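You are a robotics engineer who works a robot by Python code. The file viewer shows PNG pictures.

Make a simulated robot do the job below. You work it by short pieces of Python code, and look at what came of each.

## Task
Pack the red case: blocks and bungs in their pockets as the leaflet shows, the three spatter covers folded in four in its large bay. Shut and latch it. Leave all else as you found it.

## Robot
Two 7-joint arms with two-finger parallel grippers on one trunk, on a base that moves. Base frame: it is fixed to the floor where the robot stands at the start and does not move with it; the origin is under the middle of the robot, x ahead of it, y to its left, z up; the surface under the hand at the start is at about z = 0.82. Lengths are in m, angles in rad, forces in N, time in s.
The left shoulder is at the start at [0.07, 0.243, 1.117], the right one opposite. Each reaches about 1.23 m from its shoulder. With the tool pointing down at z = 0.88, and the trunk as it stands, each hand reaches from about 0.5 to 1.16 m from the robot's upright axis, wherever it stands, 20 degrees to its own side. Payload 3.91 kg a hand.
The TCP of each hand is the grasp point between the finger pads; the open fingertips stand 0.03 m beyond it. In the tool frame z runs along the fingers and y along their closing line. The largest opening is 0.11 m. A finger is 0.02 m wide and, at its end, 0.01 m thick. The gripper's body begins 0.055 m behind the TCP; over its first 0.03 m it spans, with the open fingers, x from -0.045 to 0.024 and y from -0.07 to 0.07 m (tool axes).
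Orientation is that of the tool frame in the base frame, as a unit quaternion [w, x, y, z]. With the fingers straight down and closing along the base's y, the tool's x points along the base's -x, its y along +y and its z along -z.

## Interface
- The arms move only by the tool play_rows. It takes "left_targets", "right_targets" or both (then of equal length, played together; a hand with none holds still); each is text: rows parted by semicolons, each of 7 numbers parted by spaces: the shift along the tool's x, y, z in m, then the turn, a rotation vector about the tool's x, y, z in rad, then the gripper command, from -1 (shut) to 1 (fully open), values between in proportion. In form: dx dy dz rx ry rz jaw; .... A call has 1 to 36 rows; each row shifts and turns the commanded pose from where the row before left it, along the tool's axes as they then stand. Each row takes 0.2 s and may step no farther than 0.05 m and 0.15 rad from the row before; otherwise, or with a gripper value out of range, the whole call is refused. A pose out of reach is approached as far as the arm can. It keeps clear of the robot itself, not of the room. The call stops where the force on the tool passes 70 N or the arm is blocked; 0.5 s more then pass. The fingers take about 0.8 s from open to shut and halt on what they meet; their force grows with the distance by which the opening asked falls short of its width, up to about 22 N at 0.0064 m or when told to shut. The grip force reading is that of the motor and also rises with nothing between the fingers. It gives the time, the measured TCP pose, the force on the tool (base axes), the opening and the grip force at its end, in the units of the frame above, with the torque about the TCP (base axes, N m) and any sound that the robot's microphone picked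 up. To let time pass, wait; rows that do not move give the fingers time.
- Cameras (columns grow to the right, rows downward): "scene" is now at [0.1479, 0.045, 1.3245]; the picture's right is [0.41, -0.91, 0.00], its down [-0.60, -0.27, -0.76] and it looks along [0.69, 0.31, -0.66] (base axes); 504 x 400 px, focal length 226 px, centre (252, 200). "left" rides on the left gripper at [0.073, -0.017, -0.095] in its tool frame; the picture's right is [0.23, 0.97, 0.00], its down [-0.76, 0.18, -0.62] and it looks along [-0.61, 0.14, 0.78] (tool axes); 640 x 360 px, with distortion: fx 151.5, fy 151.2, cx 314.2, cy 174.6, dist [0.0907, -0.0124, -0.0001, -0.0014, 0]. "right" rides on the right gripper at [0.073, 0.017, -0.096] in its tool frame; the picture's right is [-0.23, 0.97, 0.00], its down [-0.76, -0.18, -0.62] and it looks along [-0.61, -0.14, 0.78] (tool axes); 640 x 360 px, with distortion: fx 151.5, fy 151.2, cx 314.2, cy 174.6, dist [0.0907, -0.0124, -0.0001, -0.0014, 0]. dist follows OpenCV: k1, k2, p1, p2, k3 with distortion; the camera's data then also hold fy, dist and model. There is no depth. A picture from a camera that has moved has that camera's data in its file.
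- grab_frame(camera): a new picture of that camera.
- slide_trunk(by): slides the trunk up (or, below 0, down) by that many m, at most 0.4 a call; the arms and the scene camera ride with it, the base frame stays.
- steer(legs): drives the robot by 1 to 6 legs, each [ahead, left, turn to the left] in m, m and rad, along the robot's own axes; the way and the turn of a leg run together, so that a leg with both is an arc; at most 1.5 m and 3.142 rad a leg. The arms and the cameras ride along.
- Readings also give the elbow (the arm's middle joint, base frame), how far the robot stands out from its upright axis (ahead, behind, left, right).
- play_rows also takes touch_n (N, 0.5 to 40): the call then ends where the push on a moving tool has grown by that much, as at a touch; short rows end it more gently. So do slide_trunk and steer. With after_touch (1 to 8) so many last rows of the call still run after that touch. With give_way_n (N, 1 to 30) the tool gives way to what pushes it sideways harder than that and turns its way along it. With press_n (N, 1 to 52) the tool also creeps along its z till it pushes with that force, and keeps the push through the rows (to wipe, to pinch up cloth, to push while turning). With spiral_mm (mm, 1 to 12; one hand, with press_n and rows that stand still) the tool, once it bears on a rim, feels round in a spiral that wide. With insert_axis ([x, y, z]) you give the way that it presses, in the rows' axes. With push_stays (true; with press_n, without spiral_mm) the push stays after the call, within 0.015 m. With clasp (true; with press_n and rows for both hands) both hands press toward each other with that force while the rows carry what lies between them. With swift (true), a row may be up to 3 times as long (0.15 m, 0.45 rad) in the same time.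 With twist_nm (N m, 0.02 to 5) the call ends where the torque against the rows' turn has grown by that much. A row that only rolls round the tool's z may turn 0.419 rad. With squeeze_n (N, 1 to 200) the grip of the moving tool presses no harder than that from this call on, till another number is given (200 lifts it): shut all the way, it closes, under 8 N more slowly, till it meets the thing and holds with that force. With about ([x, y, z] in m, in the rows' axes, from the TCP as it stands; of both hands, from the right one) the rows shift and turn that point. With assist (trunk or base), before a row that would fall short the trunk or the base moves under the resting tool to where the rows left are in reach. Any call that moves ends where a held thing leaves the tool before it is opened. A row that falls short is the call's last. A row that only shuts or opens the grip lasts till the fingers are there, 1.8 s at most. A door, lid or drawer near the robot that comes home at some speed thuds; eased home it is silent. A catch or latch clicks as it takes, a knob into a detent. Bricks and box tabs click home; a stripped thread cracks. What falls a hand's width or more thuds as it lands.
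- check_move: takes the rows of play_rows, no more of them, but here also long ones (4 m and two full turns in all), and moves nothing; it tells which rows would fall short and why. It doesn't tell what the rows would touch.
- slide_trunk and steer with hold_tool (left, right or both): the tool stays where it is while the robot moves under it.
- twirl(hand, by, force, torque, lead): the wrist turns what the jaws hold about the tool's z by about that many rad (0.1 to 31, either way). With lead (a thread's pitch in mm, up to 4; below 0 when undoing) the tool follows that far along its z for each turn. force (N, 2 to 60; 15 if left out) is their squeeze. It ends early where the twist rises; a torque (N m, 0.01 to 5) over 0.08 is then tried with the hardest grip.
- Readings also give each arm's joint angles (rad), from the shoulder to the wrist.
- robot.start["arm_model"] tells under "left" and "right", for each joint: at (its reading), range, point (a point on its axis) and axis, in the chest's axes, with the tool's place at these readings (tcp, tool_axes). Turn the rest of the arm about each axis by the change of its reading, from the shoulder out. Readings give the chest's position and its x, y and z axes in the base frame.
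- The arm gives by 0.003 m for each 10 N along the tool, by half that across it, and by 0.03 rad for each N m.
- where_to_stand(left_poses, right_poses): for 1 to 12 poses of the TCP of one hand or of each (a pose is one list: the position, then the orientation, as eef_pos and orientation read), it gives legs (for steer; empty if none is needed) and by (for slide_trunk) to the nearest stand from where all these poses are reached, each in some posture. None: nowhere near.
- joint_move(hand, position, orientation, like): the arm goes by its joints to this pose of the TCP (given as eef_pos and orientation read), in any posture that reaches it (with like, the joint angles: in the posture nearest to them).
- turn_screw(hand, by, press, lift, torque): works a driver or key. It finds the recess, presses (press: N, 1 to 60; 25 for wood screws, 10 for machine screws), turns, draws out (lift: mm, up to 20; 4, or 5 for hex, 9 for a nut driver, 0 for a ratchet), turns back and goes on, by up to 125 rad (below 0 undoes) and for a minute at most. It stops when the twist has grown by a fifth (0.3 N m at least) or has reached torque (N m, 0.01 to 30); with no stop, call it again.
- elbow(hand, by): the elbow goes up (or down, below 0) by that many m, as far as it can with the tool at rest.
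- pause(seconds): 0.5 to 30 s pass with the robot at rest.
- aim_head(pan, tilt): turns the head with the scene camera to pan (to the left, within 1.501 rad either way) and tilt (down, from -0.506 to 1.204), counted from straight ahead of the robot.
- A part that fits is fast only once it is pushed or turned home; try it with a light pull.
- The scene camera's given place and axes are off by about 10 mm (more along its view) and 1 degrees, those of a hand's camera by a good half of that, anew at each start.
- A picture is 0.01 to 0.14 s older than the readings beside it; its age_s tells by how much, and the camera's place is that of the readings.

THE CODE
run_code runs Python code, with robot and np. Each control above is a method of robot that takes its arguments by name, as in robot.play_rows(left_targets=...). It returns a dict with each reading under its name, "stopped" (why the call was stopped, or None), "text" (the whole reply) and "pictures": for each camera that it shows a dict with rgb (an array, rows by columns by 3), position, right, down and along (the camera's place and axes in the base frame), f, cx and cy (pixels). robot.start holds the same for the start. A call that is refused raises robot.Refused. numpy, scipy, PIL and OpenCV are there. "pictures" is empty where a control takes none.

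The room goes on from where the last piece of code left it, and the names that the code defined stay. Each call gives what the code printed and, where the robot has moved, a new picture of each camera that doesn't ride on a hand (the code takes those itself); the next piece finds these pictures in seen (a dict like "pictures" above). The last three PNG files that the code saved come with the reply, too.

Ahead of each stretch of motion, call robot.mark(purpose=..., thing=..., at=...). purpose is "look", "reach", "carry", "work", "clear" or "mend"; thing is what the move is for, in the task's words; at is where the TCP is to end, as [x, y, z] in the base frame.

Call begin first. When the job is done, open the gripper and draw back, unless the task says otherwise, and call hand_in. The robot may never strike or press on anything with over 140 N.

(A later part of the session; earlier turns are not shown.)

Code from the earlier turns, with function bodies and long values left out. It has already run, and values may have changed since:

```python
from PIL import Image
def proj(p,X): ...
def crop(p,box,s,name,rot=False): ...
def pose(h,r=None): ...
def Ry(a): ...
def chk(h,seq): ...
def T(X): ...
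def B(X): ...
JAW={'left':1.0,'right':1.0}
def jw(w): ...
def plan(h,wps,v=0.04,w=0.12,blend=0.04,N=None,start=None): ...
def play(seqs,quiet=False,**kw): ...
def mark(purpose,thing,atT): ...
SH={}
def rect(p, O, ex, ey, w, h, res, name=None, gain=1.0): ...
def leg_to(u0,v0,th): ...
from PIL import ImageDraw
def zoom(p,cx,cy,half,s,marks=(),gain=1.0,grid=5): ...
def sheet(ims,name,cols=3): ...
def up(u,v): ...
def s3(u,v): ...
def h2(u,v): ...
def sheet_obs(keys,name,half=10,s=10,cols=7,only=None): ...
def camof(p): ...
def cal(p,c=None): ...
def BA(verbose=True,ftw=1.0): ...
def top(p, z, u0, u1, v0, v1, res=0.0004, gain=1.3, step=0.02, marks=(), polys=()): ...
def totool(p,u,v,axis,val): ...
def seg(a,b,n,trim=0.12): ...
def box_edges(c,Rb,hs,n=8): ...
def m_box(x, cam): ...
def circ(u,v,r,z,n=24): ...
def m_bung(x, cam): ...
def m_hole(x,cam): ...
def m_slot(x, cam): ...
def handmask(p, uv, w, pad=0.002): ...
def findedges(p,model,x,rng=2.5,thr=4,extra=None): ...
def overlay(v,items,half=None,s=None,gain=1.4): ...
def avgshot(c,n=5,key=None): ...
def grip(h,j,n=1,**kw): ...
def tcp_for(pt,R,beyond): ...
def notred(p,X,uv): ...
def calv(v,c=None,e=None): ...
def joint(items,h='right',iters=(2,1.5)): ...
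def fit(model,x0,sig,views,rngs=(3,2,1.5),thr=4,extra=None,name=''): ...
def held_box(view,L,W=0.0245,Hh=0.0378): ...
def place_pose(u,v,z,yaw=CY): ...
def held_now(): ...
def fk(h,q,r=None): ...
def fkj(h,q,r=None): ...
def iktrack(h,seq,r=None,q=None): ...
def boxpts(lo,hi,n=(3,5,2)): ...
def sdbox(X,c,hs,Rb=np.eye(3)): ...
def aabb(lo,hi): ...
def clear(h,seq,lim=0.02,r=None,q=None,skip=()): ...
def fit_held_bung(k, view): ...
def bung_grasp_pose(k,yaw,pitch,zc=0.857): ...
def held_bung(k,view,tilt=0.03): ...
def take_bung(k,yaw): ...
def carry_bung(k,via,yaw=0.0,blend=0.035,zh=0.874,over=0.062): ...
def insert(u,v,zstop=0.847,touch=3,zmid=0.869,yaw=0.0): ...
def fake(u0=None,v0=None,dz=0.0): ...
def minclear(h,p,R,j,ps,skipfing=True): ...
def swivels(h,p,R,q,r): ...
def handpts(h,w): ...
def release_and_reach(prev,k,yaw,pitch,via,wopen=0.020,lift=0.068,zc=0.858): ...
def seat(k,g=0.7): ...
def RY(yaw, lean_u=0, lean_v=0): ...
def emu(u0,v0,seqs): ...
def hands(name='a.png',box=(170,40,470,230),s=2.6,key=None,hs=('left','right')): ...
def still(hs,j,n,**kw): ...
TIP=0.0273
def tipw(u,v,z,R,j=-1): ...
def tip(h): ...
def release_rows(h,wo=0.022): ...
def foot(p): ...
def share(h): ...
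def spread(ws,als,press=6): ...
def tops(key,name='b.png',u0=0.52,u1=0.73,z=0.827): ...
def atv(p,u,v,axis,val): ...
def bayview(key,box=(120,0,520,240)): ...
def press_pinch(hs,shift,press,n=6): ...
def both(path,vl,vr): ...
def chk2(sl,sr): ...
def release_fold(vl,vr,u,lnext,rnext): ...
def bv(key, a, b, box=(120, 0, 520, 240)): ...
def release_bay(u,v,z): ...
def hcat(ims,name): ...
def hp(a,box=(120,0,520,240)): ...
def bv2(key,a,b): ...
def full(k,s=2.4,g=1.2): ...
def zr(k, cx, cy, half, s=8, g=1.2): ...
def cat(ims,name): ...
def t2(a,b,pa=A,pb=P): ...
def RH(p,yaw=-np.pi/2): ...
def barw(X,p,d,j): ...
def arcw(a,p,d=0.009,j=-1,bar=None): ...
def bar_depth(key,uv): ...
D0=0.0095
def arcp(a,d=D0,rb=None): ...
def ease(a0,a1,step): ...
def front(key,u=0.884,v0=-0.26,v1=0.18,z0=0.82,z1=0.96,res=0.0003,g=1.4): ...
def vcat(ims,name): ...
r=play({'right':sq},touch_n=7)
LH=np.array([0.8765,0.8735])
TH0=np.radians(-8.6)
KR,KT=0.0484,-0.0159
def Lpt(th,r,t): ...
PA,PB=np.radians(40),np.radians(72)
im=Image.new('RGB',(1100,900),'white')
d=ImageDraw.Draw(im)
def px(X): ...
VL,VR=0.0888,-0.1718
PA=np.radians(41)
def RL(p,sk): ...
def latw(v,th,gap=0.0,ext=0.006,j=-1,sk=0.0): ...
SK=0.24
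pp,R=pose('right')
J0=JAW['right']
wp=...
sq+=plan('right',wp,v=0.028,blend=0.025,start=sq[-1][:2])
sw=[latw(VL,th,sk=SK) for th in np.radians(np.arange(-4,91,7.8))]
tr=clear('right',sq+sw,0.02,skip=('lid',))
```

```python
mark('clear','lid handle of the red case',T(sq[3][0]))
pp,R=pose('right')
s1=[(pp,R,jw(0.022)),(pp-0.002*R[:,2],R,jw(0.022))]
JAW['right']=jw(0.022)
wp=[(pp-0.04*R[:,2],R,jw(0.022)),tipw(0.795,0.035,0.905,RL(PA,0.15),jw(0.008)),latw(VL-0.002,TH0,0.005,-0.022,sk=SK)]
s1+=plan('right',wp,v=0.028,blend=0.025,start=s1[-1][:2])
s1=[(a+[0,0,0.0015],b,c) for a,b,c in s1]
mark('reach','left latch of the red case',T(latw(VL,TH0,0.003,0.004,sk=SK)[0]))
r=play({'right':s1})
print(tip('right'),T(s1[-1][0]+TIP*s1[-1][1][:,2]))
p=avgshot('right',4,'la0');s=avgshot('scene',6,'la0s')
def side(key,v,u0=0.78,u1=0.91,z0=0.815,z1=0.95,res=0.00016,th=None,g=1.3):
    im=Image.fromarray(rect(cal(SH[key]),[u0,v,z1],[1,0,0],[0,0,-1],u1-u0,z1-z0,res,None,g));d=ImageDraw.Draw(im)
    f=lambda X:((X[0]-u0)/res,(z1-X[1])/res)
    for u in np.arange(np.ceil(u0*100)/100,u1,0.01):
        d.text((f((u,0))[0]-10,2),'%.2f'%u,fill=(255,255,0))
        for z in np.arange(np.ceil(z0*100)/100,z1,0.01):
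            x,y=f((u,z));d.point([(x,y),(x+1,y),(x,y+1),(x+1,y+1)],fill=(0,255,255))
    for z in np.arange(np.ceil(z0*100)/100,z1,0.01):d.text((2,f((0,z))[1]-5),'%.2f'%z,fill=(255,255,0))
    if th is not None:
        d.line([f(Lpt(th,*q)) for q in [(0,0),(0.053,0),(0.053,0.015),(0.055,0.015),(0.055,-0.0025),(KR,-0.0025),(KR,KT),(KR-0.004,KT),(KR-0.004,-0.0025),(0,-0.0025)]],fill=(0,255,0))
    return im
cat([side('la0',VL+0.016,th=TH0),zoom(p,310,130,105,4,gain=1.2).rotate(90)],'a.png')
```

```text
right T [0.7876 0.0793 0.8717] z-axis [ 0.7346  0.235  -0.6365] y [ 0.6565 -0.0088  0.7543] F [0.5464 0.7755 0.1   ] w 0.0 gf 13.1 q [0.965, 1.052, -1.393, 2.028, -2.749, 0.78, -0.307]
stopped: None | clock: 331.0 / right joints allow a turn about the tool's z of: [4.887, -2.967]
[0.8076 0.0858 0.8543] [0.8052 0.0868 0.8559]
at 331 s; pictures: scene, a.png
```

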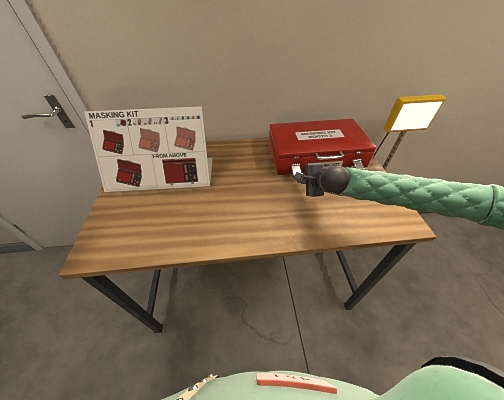

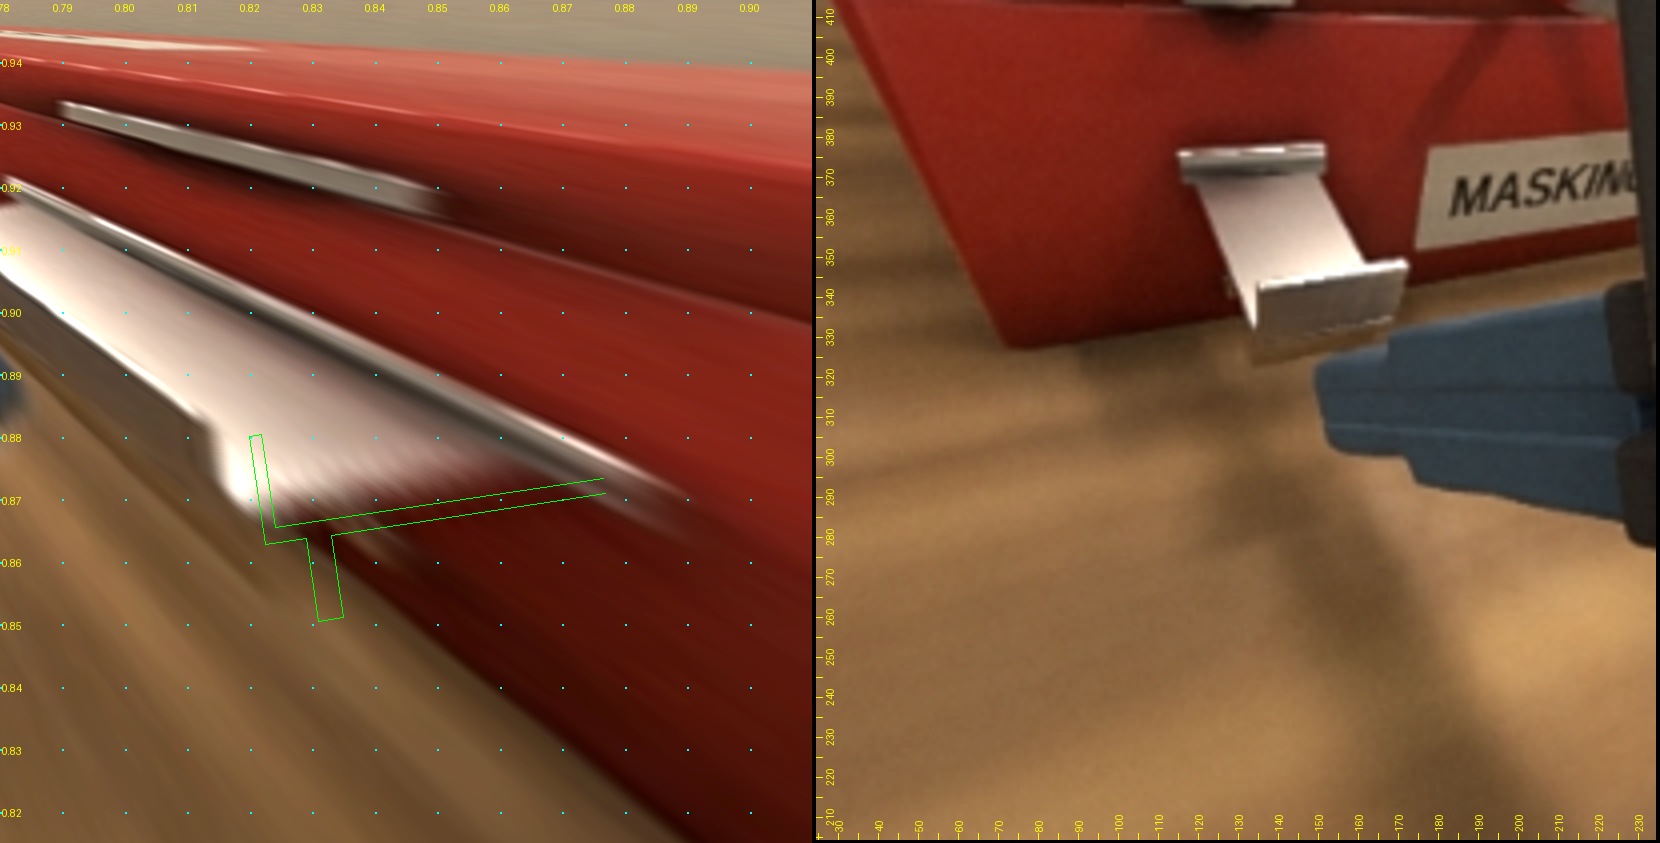

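```python
def lover(key,v,th,half=60,s=7,g=1.2,hw=0.016):
    p=cal(SH[key]);prof=[(0,0),(0.053,0),(0.053,0.015),(0.055,0.015),(0.055,-0.0025),(KR,-0.0025),(KR,KT),(KR-0.004,KT),(KR-0.004,-0.0025),(0,-0.0025)]
    U=[proj(p,B(np.array([[Lpt(th,*q)[0],vv,Lpt(th,*q)[1]] for q in prof]))) for vv in (v-hw,v+hw)]
    c=np.vstack(U).mean(0);x0,y0=int(round(c[0]-half)),int(round(c[1]-half))
    a=zoom(SH[key],c[0],c[1],half,s,gain=g);b=a.copy();d=ImageDraw.Draw(b)
    f=lambda q:((q[0]-x0+.5)*s,(q[1]-y0+.5)*s)
    for W in U:d.line([f(q) for q in W],fill=(0,255,0))
    for i in (2,3,4,6):d.line([f(U[0][i]),f(U[1][i])],fill=(0,255,0))
    if camof(p)!='scene': a,b=a.rotate(90),b.rotate(90)
    return [a,b]
cat(lover('la0',VL,TH0,50,8),'a.png')
```

```text
at 331 s; pictures: a.png
```

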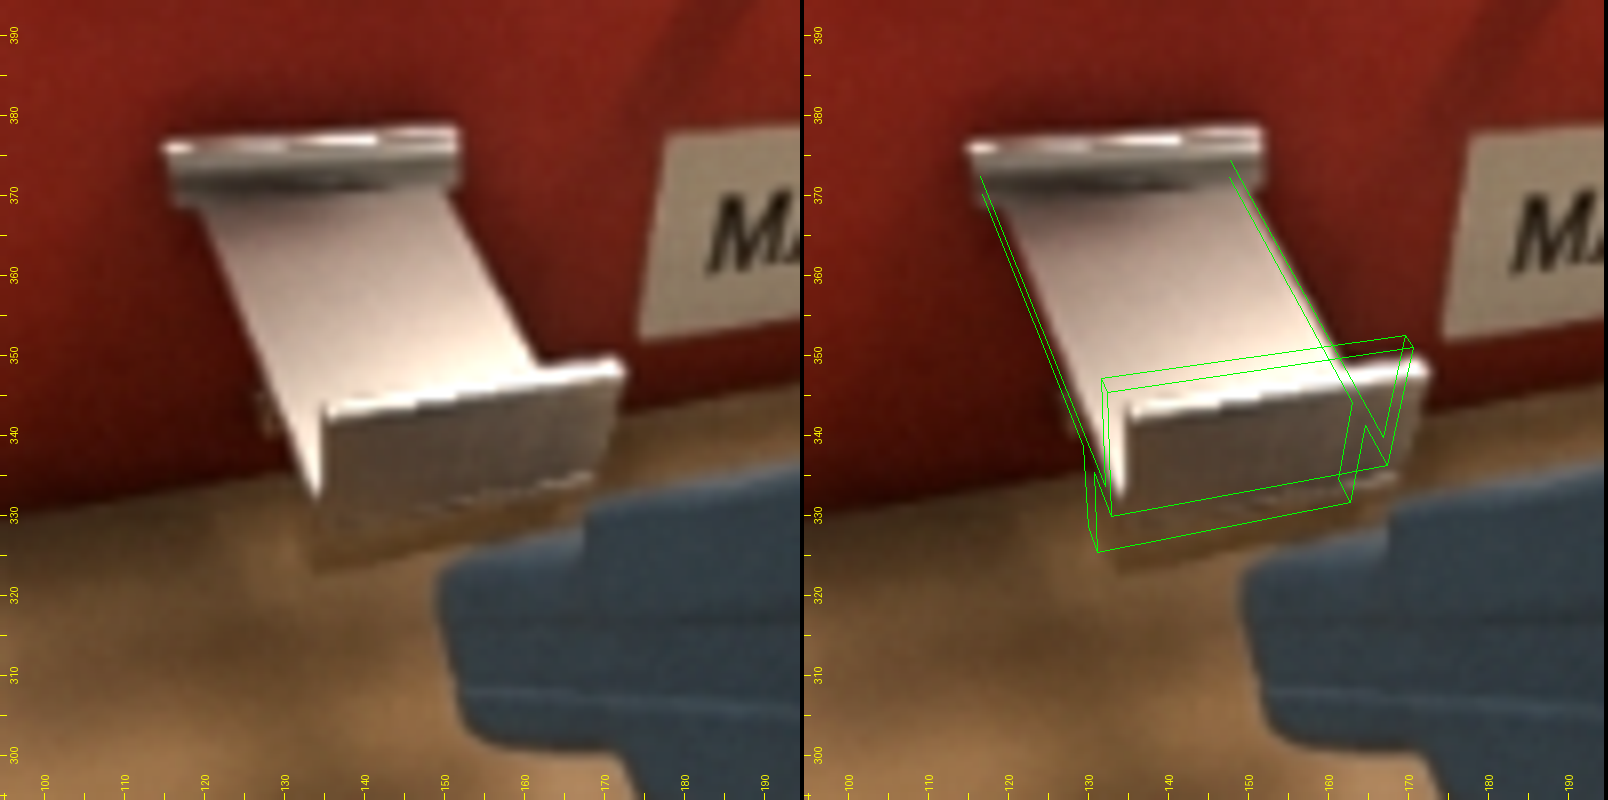

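```python
VL=0.087
sq=[latw(VL,TH0,0.0045,-0.014,sk=SK),latw(VL,TH0,0.0042,-0.004,sk=SK),latw(VL,TH0,0.0035,0.003,sk=SK)]
sq+=[latw(VL,np.radians(a),0.0,0.0065,sk=SK) for a in [-8,-2,4,10,16,22,28,34,40,46,52,58,63,67,70]]
c_=chk('right',sq);print(c_)
if c_.startswith('every'):
    mark('work','left latch of the red case',T(latw(VL,np.pi/2)[0]))
    r=play({'right':sq},touch_n=9)
    print([l for l in r['text'].split('\n') if 'sound' in l or 'heard' in l or 'click' in l])
    p=avgshot('right',4,'la1');s=avgshot('scene',6,'la1s')
    cat(lover('la1',VL,np.radians(70),60,6),'a.png');crop(s,(255,105,385,195),8,'b.png')
```

```text
every row is in reach
right T [0.806  0.0813 0.8571] z-axis [ 0.7297  0.235  -0.6421] y [0.6593 0.0072 0.7519] F [-0.4976  0.7761 -0.9   ] w 0.0 gf 12.6 q [0.981, 1.023, -1.417, 1.974, -2.742, 0.754, -0.326]
stopped: stopped in row 5 (right hand): the force on the tool changed by as much as was asked; the commanded pose now lies on the row's line, as far along as the tool got | clock: 332.9 / right joints allow a turn about the tool's z of: [4.887, -2.967] / stopped in row 5 (right hand): the force on the tool changed by as much as was asked; the commanded pose now lies on the row's line, as far along as the tool got
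[]
at 333 s; pictures: scene, a.png, b.png
```

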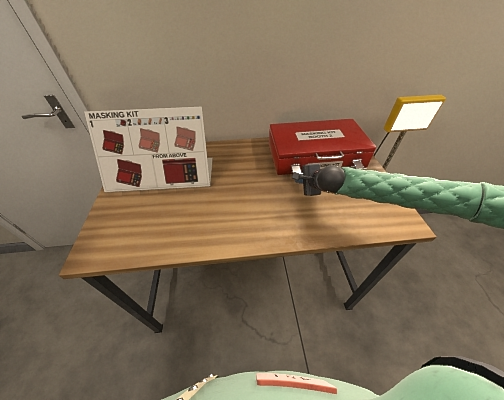

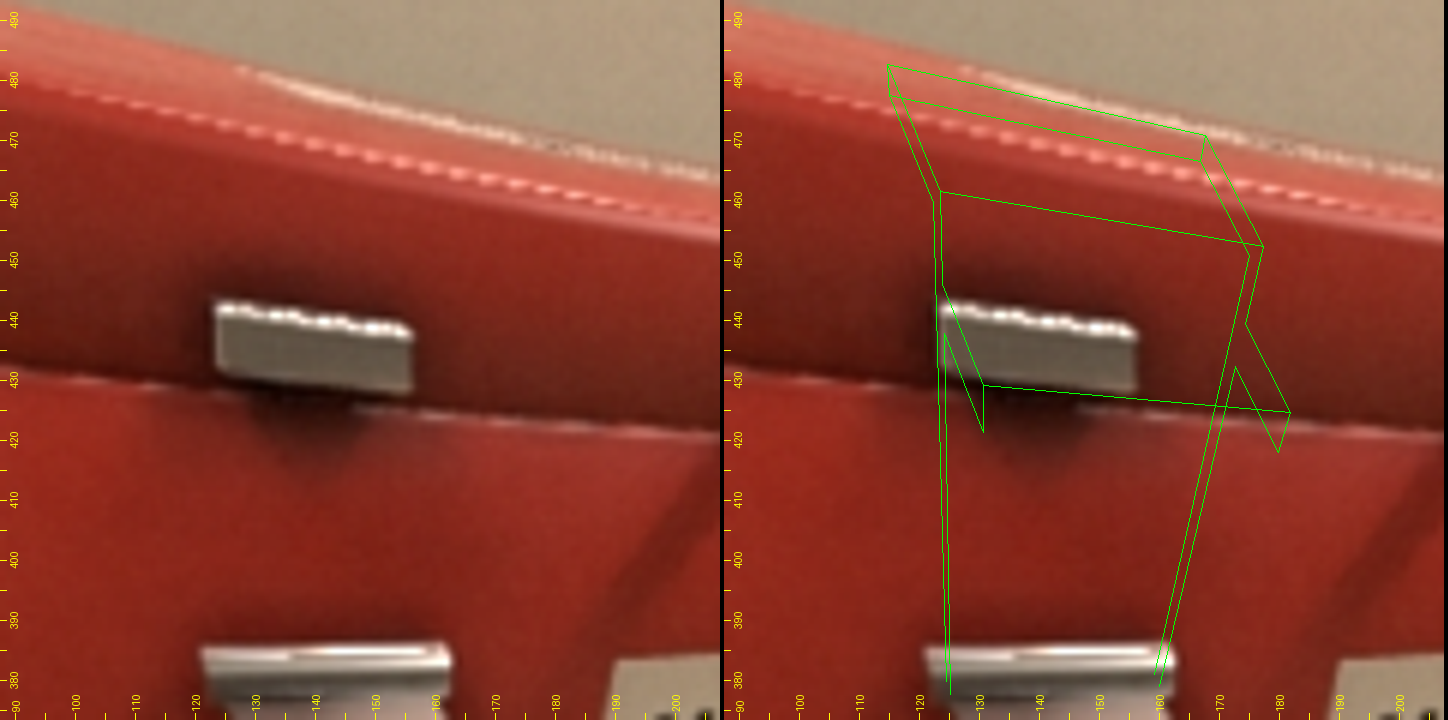

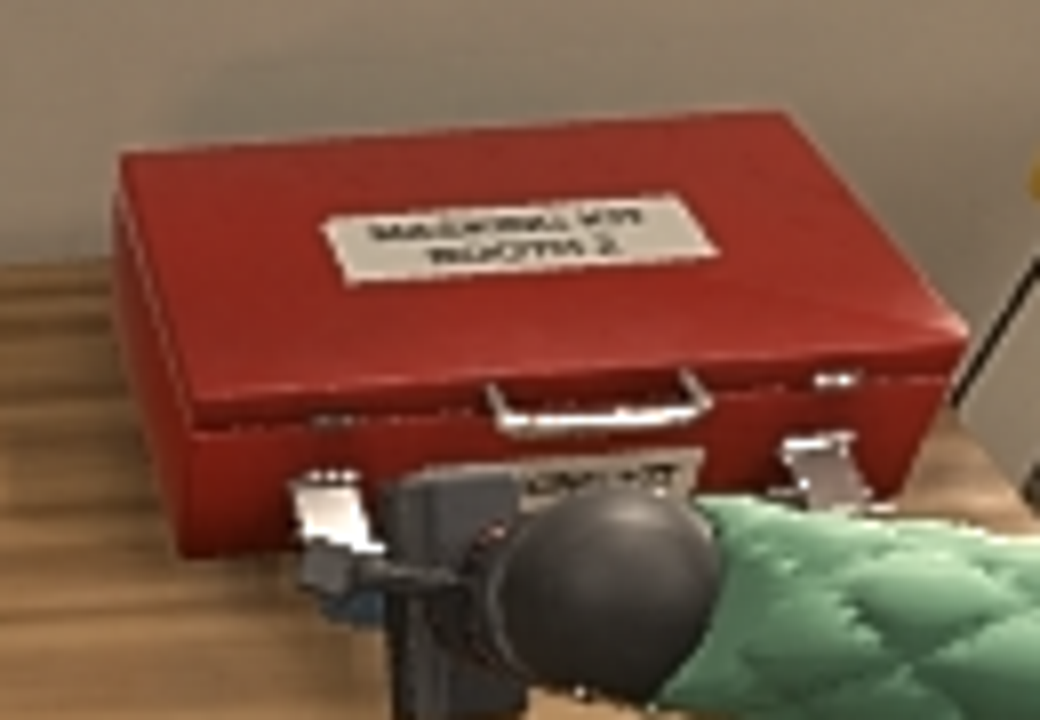

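```python
print(r['text'])
print(tip('right'))
for s_ in sq[:7]: print(T(s_[0]+TIP*s_[1][:,2]).round(4))
cat(lover('la1',VL,TH0,50,8),'a.png')
cat([front('la0s',0.882,res=0.0006),front('la1s',0.882,res=0.0006)],'b.png')
```

```text
clock: 332.9
left_eef_pos: [0.2098, 1.1073, 1.0272]
left_orientation: [0.003, 0.333, 0.943, 0.002]
left_force: [0.0, 0.0, 0.7]
left_ft_torque: [0.02, 0.0, 0.01]
left_width: 0.1095
left_gripper_force: 0.0
left_joint angles: [1.304, 1.784, -1.44, 2.096, 1.55, -1.417, -0.644]
left_elbow: [-0.293, 1.084, 1.293]
right_eef_pos: [0.7485, 0.3099, 0.8571]
right_orientation: [0.159, 0.498, 0.757, 0.392]
right_force: [-0.7, 0.6, -0.9]
right_ft_torque: [-0.1, 0.08, -0.08]
right_width: 0.0
right_gripper_force: 12.6
right_joint angles: [0.981, 1.023, -1.417, 1.974, -2.742, 0.754, -0.326]
right_elbow: [0.44, -0.227, 1.098]
right joints allow a turn about the tool's z of: [4.887, -2.967]
trunk travel left (down, up): [-0.712, 0.228]
robot x, y, heading: [-0.0708, 0.3358, 0.283]
stands out: [0.81, 0.27, 0.86, 0.77]
chest position: [-0.0653, 0.3411, 1.2665]
chest axes: [[0.9602, 0.2792, -0.0058], [-0.2792, 0.9602, -0.0015], [0.0052, 0.0031, 1.0]]
head pan, tilt: [-0.098, 0.852]
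stopped in row 5 (right hand): the force on the tool changed by as much as was asked; the commanded pose now lies on the row's line, as far along as the tool got
[0.8259 0.0877 0.8396]
[0.8116 0.087  0.8495]
[0.8193 0.087  0.8432]
[0.8251 0.087  0.8391]
[0.8297 0.087  0.84  ]
[0.8273 0.087  0.8449]
[0.8253 0.087  0.8501]
[0.824  0.087  0.8553]
at 333 s; pictures: a.png, b.png
```

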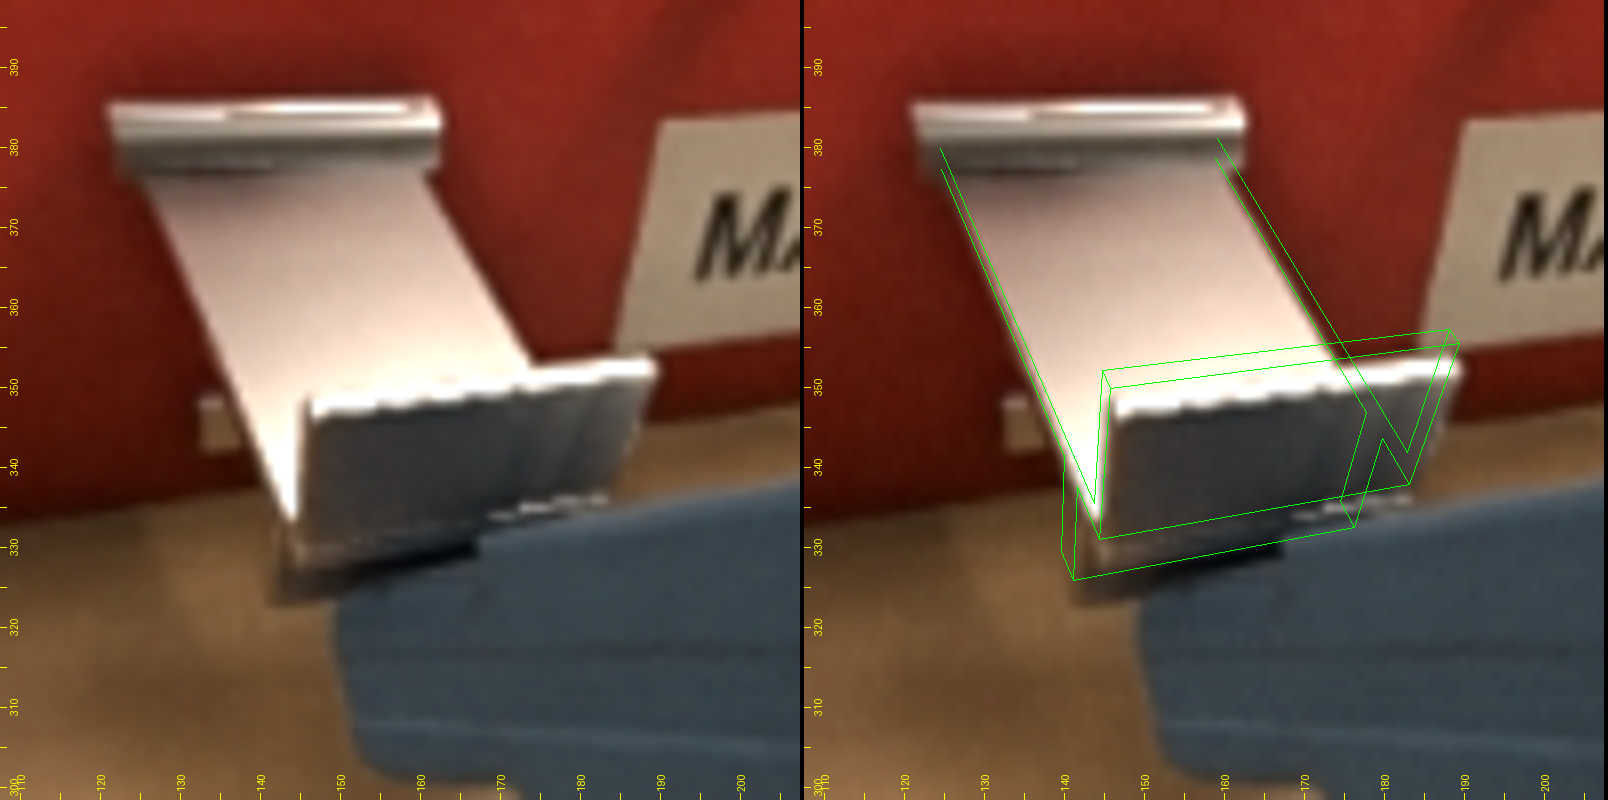

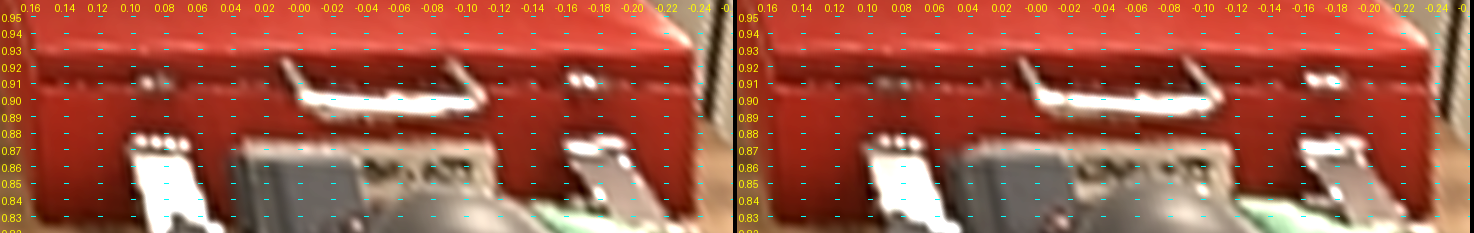

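```python
TH0=np.radians(-10.6)
pp,R=pose('right');c=tip('right')[[0,2]];K=Lpt(TH0,KR,KT)
print('ext',(c-K)@[np.cos(PA),-np.sin(PA)],'gap',(K-c)@[np.sin(PA),np.cos(PA)]-0.009)
def swing(v,sk,angs):
    return [latw(v,np.radians(a),0.0,float(np.interp(a,[-10,20,40,80],[0.0055,0.0045,0.0045,0.007])),sk=sk) for a in angs]
sq=[latw(VL,TH0,0.002,0.0055,sk=SK),latw(VL,TH0,0.0012,0.0058,sk=SK)]+swing(VL,SK,[-7,-2,4,10,16,22,28,34,40,46,52,58,63,67,70])
for s_ in sq[:5]: print(T(s_[0]+TIP*s_[1][:,2]).round(4))
c_=chk('right',sq);print(c_)
if c_.startswith('every'):
    r=play({'right':sq},touch_n=12)
    print([l for l in r['text'].split('\n') if 'sound' in l or 'heard' in l or 'click' in l])
    p=avgshot('right',4,'la2');s=avgshot('scene',6,'la2s')
    cat(lover('la2',VL,np.radians(70) if not r['stopped'] else 0.3,70,5),'a.png');crop(s,(255,105,385,195),8,'b.png')
```

```text
ext 0.0017099593861120317 gap 0.0019655845909956563
[0.8288 0.087  0.8371]
[0.8295 0.087  0.8375]
[0.8284 0.087  0.8415]
[0.8263 0.087  0.8458]
[0.8242 0.087  0.8511]
every row is in reach
right T [0.8279 0.0856 0.9288] z-axis [ 0.4104  0.0499 -0.9105] y [0.9116 0.0023 0.411 ] F [-0.2009  0.3737 -0.6   ] w 0.0 gf 12.9 q [1.236, 0.925, -1.456, 1.899, -2.15, 1.21, -0.546]
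stopped: None | clock: 337.2 / right joints allow a turn about the tool's z of: [4.363, -2.618]
[]
at 337 s; pictures: scene, a.png, b.png
```

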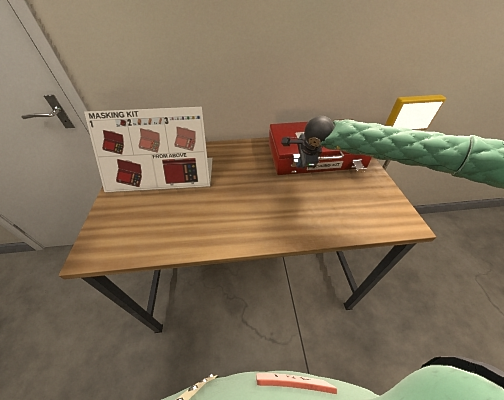

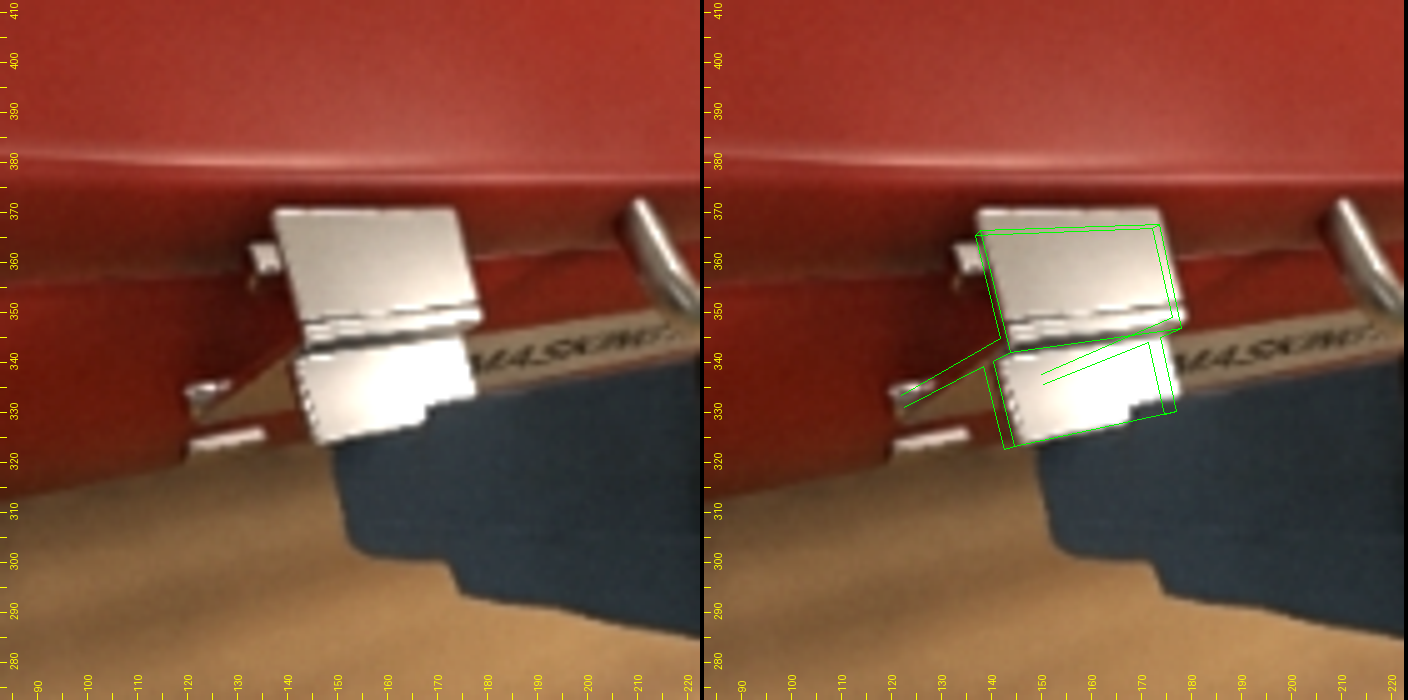

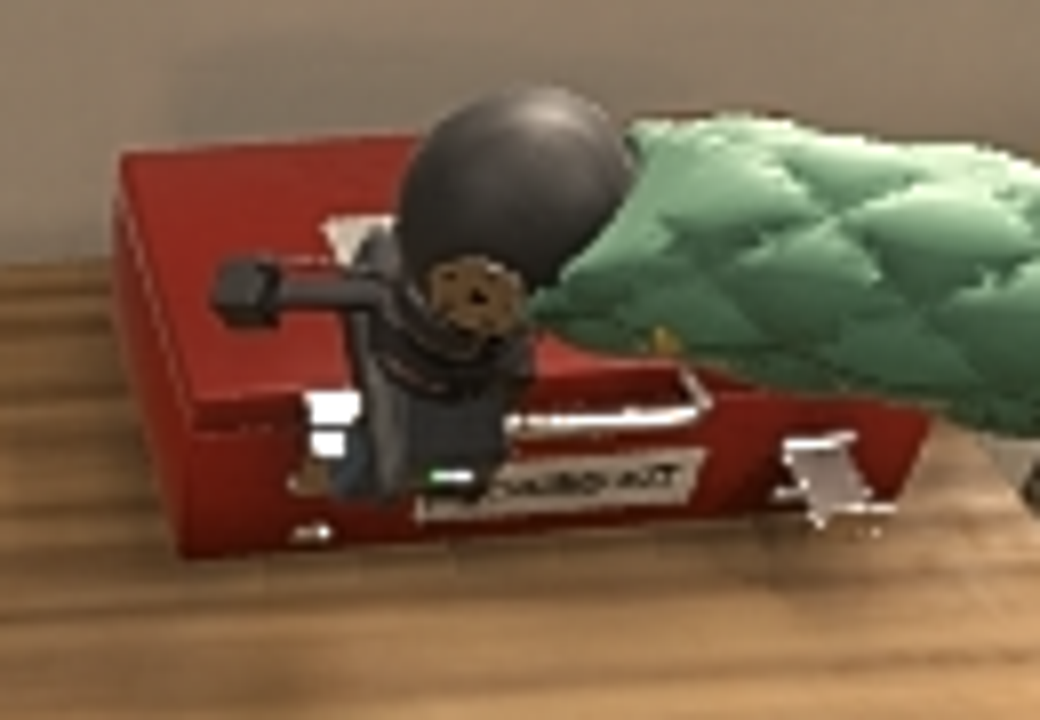

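```python
sq=swing(VL,SK,[73,77,81,84,87,89.5,92,94])
r=play({'right':sq},touch_n=14)
print(r['text'].split('head pan')[1]);print(tip('right'),[T(s_[0]+TIP*s_[1][:,2]).round(4) for s_ in sq[-4:]])
p=avgshot('right',4,'la3');s=avgshot('scene',6,'la3s')
cat(lover('la3',VL,np.radians(90),50,8),'a.png');crop(s,(255,105,385,195),8,'b.png')
```

```text
right T [0.843  0.0858 0.9372] z-axis [ 0.301  -0.0003 -0.9536] y [0.9536 0.0012 0.301 ] F [-4.3677  0.0598 -0.8   ] w 0.0 gf 13.2 q [1.274, 0.874, -1.456, 1.819, -2.037, 1.323, -0.6]
stopped: stopped in row 8 (right hand): the force on the tool changed by as much as was asked; the commanded pose now lies on the row's line, as far along as the tool got | clock: 339.5 / right joints allow a turn about the tool's z of: [4.189, -2.443] / heard: click / stopped in row 8 (right hand): the force on the tool changed by as much as was asked; the commanded pose now lies on the row's line, as far along as the tool got
, tilt: [-0.098, 0.852]
heard: click
stopped in row 8 (right hand): the force on the tool changed by as much as was asked; the commanded pose now lies on the row's line, as far along as the tool got
[0.8512 0.0858 0.9112] [array([0.8518, 0.087 , 0.9115]), array([0.8538, 0.087 , 0.9123]), array([0.8559, 0.087 , 0.913 ]), array([0.8576, 0.087 , 0.9135])]
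at 339 s; pictures: scene, a.png, b.png
```

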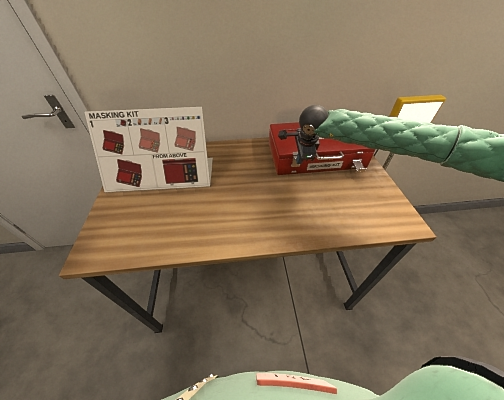

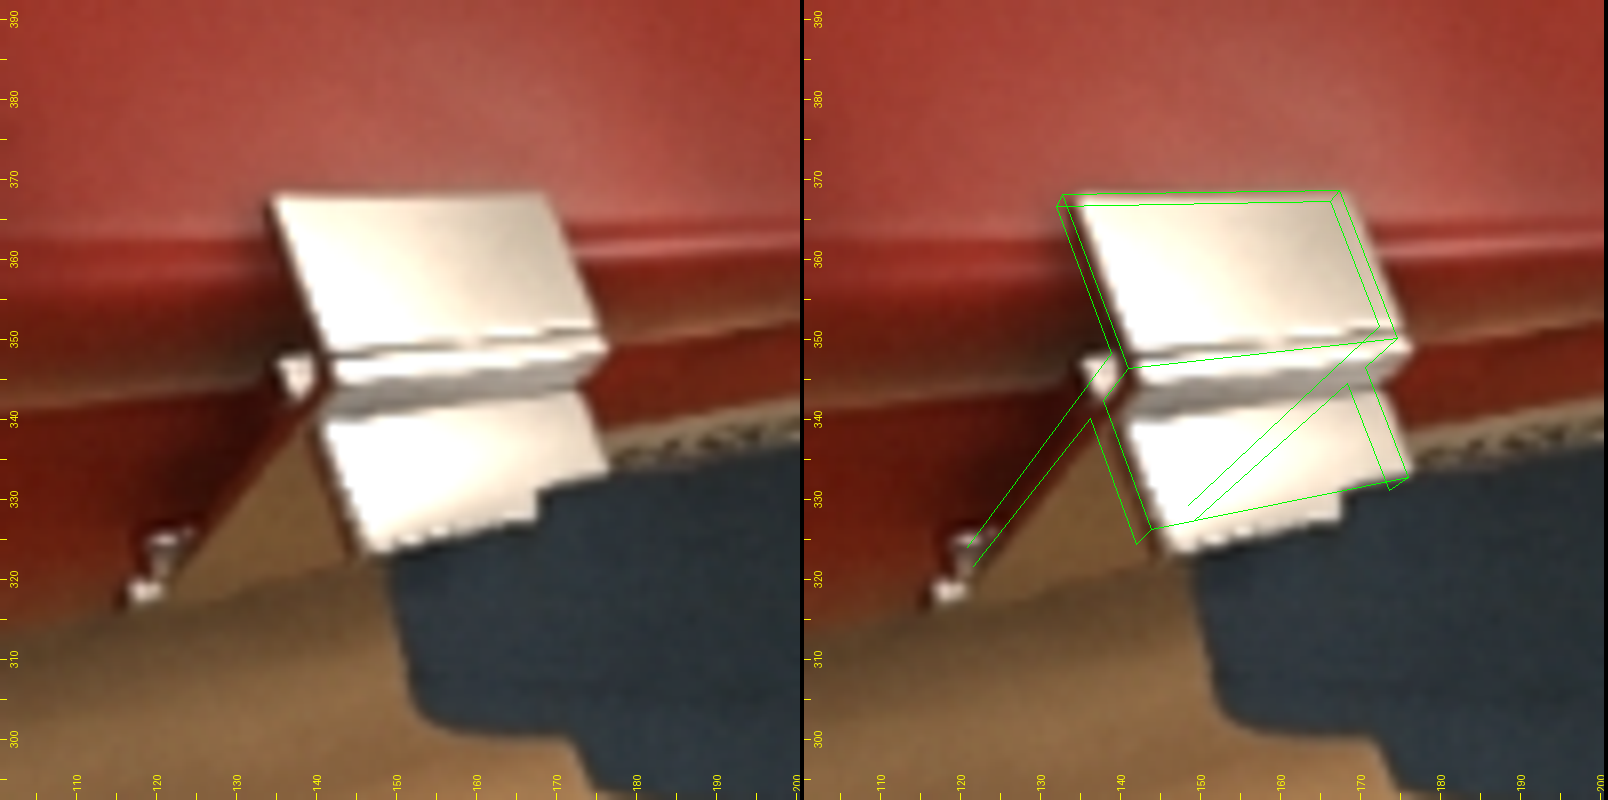

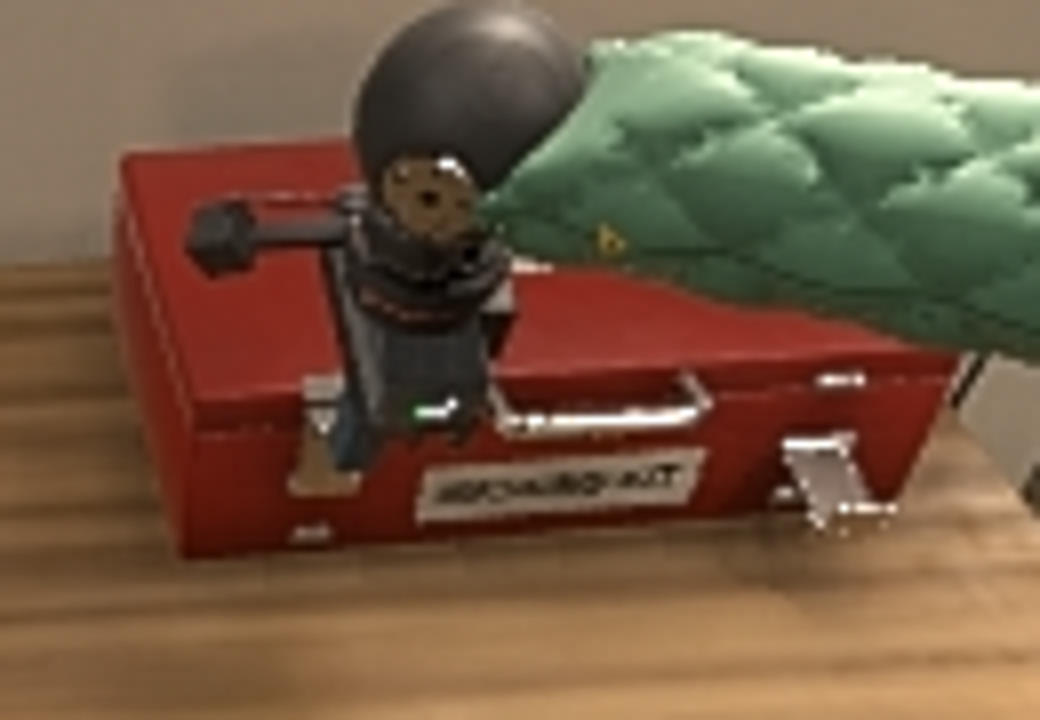

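```python
VR=-0.1725;SKR=0.1
wp=[tipw(0.812,0.075,0.91,RL(np.radians(66),0.02)),tipw(0.80,-0.06,0.895,RL(np.radians(50),0.06)),tipw(0.797,-0.15,0.87,RL(np.radians(42),SKR)),latw(VR,TH0,0.004,-0.02,sk=SKR)]
sq=plan('right',wp,v=0.035,blend=0.03)
sw=[latw(VR,TH0,0.002,0.0055,sk=SKR)]+swing(VR,SKR,[-2,10,22,34,46,58,70,82,90])
tr=clear('right',sq+sw,0.02,skip=('lid','latchL'));print([float(round(t[0][4],2)) for t in tr]);c_=chk('right',sq+sw);print(c_)
for s_ in sq: print(T(s_[0]+TIP*s_[1][:,2]).round(4))
if c_.startswith('every'):
    mark('reach','right latch of the red case',T(sw[0][0]))
    r=play({'right':sq});print(tip('right'))
    p=avgshot('right',4,'lb0');s=avgshot('scene',6,'lb0s')
    cat(lover('lb0',VR,TH0,50,8),'a.png');crop(s,(255,105,385,195),8,'b.png')
```

```text
right 21 rows; near: {('fing', 'table'): (0.0019, 11), ('fing', 'c_front'): (0.0179, 20), ('fing', 'latchR'): (-0.0146, 11)} ik err 0.0001 elbow [ 0.3325 -0.3851  1.2072] q [ 1.32  1.16 -1.51  1.68 -1.86  1.14 -1.01]
[-2.07, -2.15, -2.22, -2.27, -2.33, -2.39, -2.44, -2.48, -2.53, -2.55, -2.56, -2.55, -2.45, -2.33, -2.23, -2.14, -2.06, -1.99, -1.94, -1.89, -1.86]
every row is in reach
[0.8398 0.0826 0.9108]
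[0.8179 0.0714 0.9095]
[0.8092 0.0425 0.9062]
[0.8065 0.0116 0.9027]
[ 0.8037 -0.0193  0.8993]
[ 0.8011 -0.0502  0.8955]
[ 0.7994 -0.0807  0.8891]
[ 0.7984 -0.1107  0.8809]
[ 0.7983 -0.1404  0.8719]
[ 0.8036 -0.1632  0.8596]
[ 0.8082 -0.1725  0.8523]
right T [ 0.7881 -0.1739  0.8691] z-axis [ 0.7565  0.1027 -0.6459] y [ 0.6498 -0.0058  0.7601] F [0.5082 0.9959 0.2   ] w 0.0 gf 13.1 q [0.995, 1.33, -1.438, 1.878, -2.588, 0.504, -0.499]
stopped: None | clock: 342.6 / right joints allow a turn about the tool's z of: [5.236, -2.967]
[ 0.8087 -0.1711  0.8515]
at 343 s; pictures: scene, a.png, b.png
```

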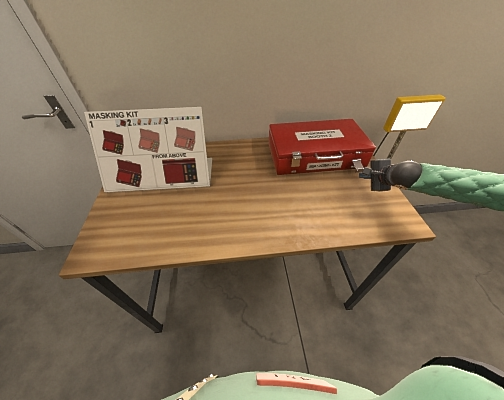

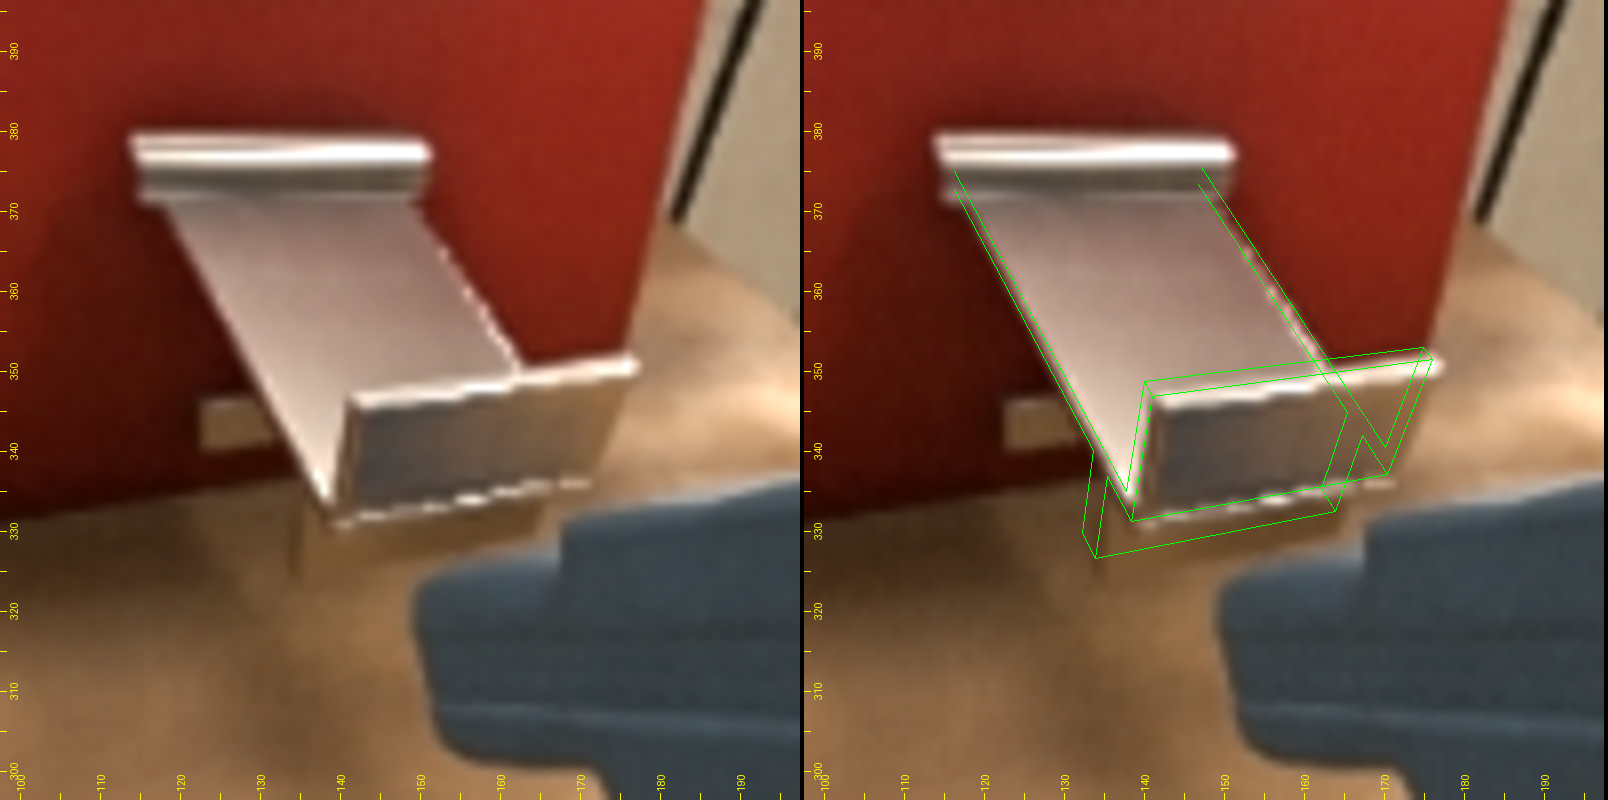

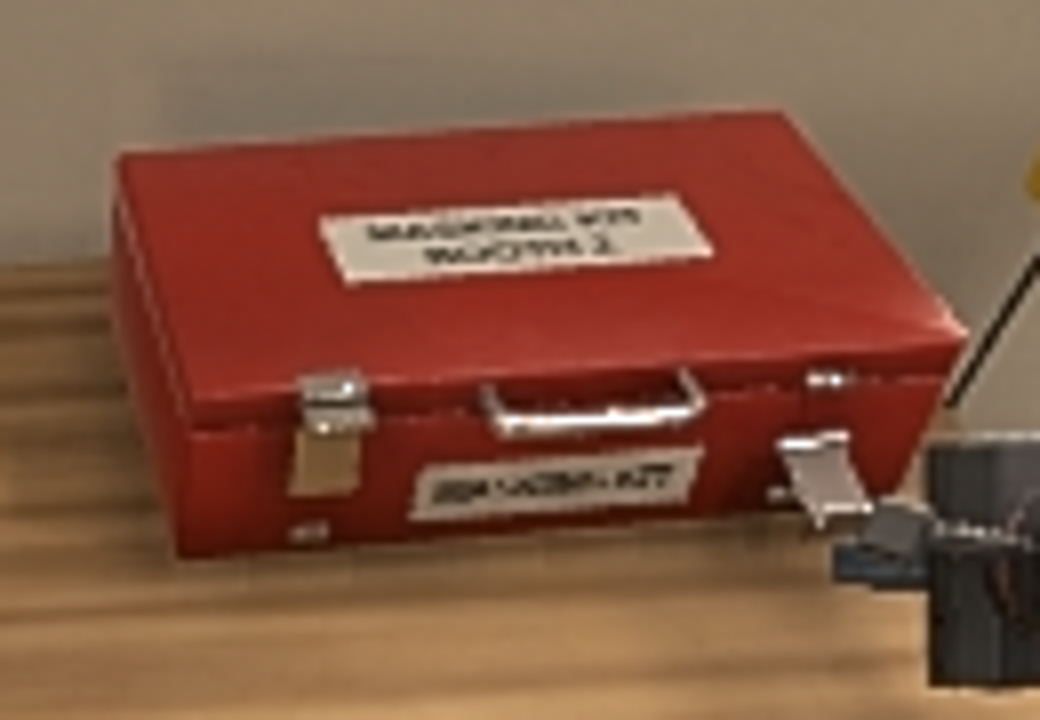

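```python
sq=[latw(VR,TH0,0.004,-0.013,sk=SKR),latw(VR,TH0,0.004,-0.004,sk=SKR),latw(VR,TH0,0.0038,0.003,sk=SKR),latw(VR,TH0,0.0035,0.0058,sk=SKR)]
sq+=[latw(VR,np.radians(-8),0.002,0.0055,sk=SKR)]+swing(VR,SKR,[-4,2,9,16,23,30,37,44,51,58,65,71,76,81,84,87,89.5,92,94])
for s_ in sq[:7]: print(T(s_[0]+TIP*s_[1][:,2]).round(4))
c_=chk('right',sq);print(c_)
if c_.startswith('every'):
    mark('work','right latch of the red case',T(latw(VR,np.pi/2)[0]))
    r=play({'right':sq},touch_n=13)
    print(r['text'].split('head pan')[1]);print(tip('right'))
    p=avgshot('right',4,'lb1');s=avgshot('scene',6,'lb1s')
    cat(lover('lb1',VR,np.radians(90),50,8),'a.png');crop(s,(255,105,385,195),8,'b.png')
```

```text
[ 0.8135 -0.1725  0.8477]
[ 0.8203 -0.1725  0.8418]
[ 0.8257 -0.1725  0.8373]
[ 0.828  -0.1725  0.8357]
[ 0.8276 -0.1725  0.8392]
[ 0.8271 -0.1725  0.8441]
[ 0.8248 -0.1725  0.8493]
every row is in reach
right T [ 0.8427 -0.1721  0.9373] z-axis [ 0.3008 -0.0005 -0.9537] y [ 0.9537 -0.0004  0.3008] F [-4.2237  0.5387 -1.1   ] w 0.0 gf 13.0 q [1.304, 1.162, -1.492, 1.681, -1.861, 1.15, -1.007]
stopped: stopped in row 24 (right hand): the force on the tool changed by as much as was asked; the commanded pose now lies on the row's line, as far along as the tool got | clock: 349.3 / right joints allow a turn about the tool's z of: [4.014, -1.92] / heard: click / stopped in row 24 (right hand): the force on the tool changed by as much as was asked; the commanded pose now lies on the row's line, as far along as the tool got
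, tilt: [-0.098, 0.852]
heard: click
stopped in row 24 (right hand): the force on the tool changed by as much as was asked; the commanded pose now lies on the row's line, as far along as the tool got
[ 0.8509 -0.1721  0.9113]
at 349 s; pictures: scene, a.png, b.png
```

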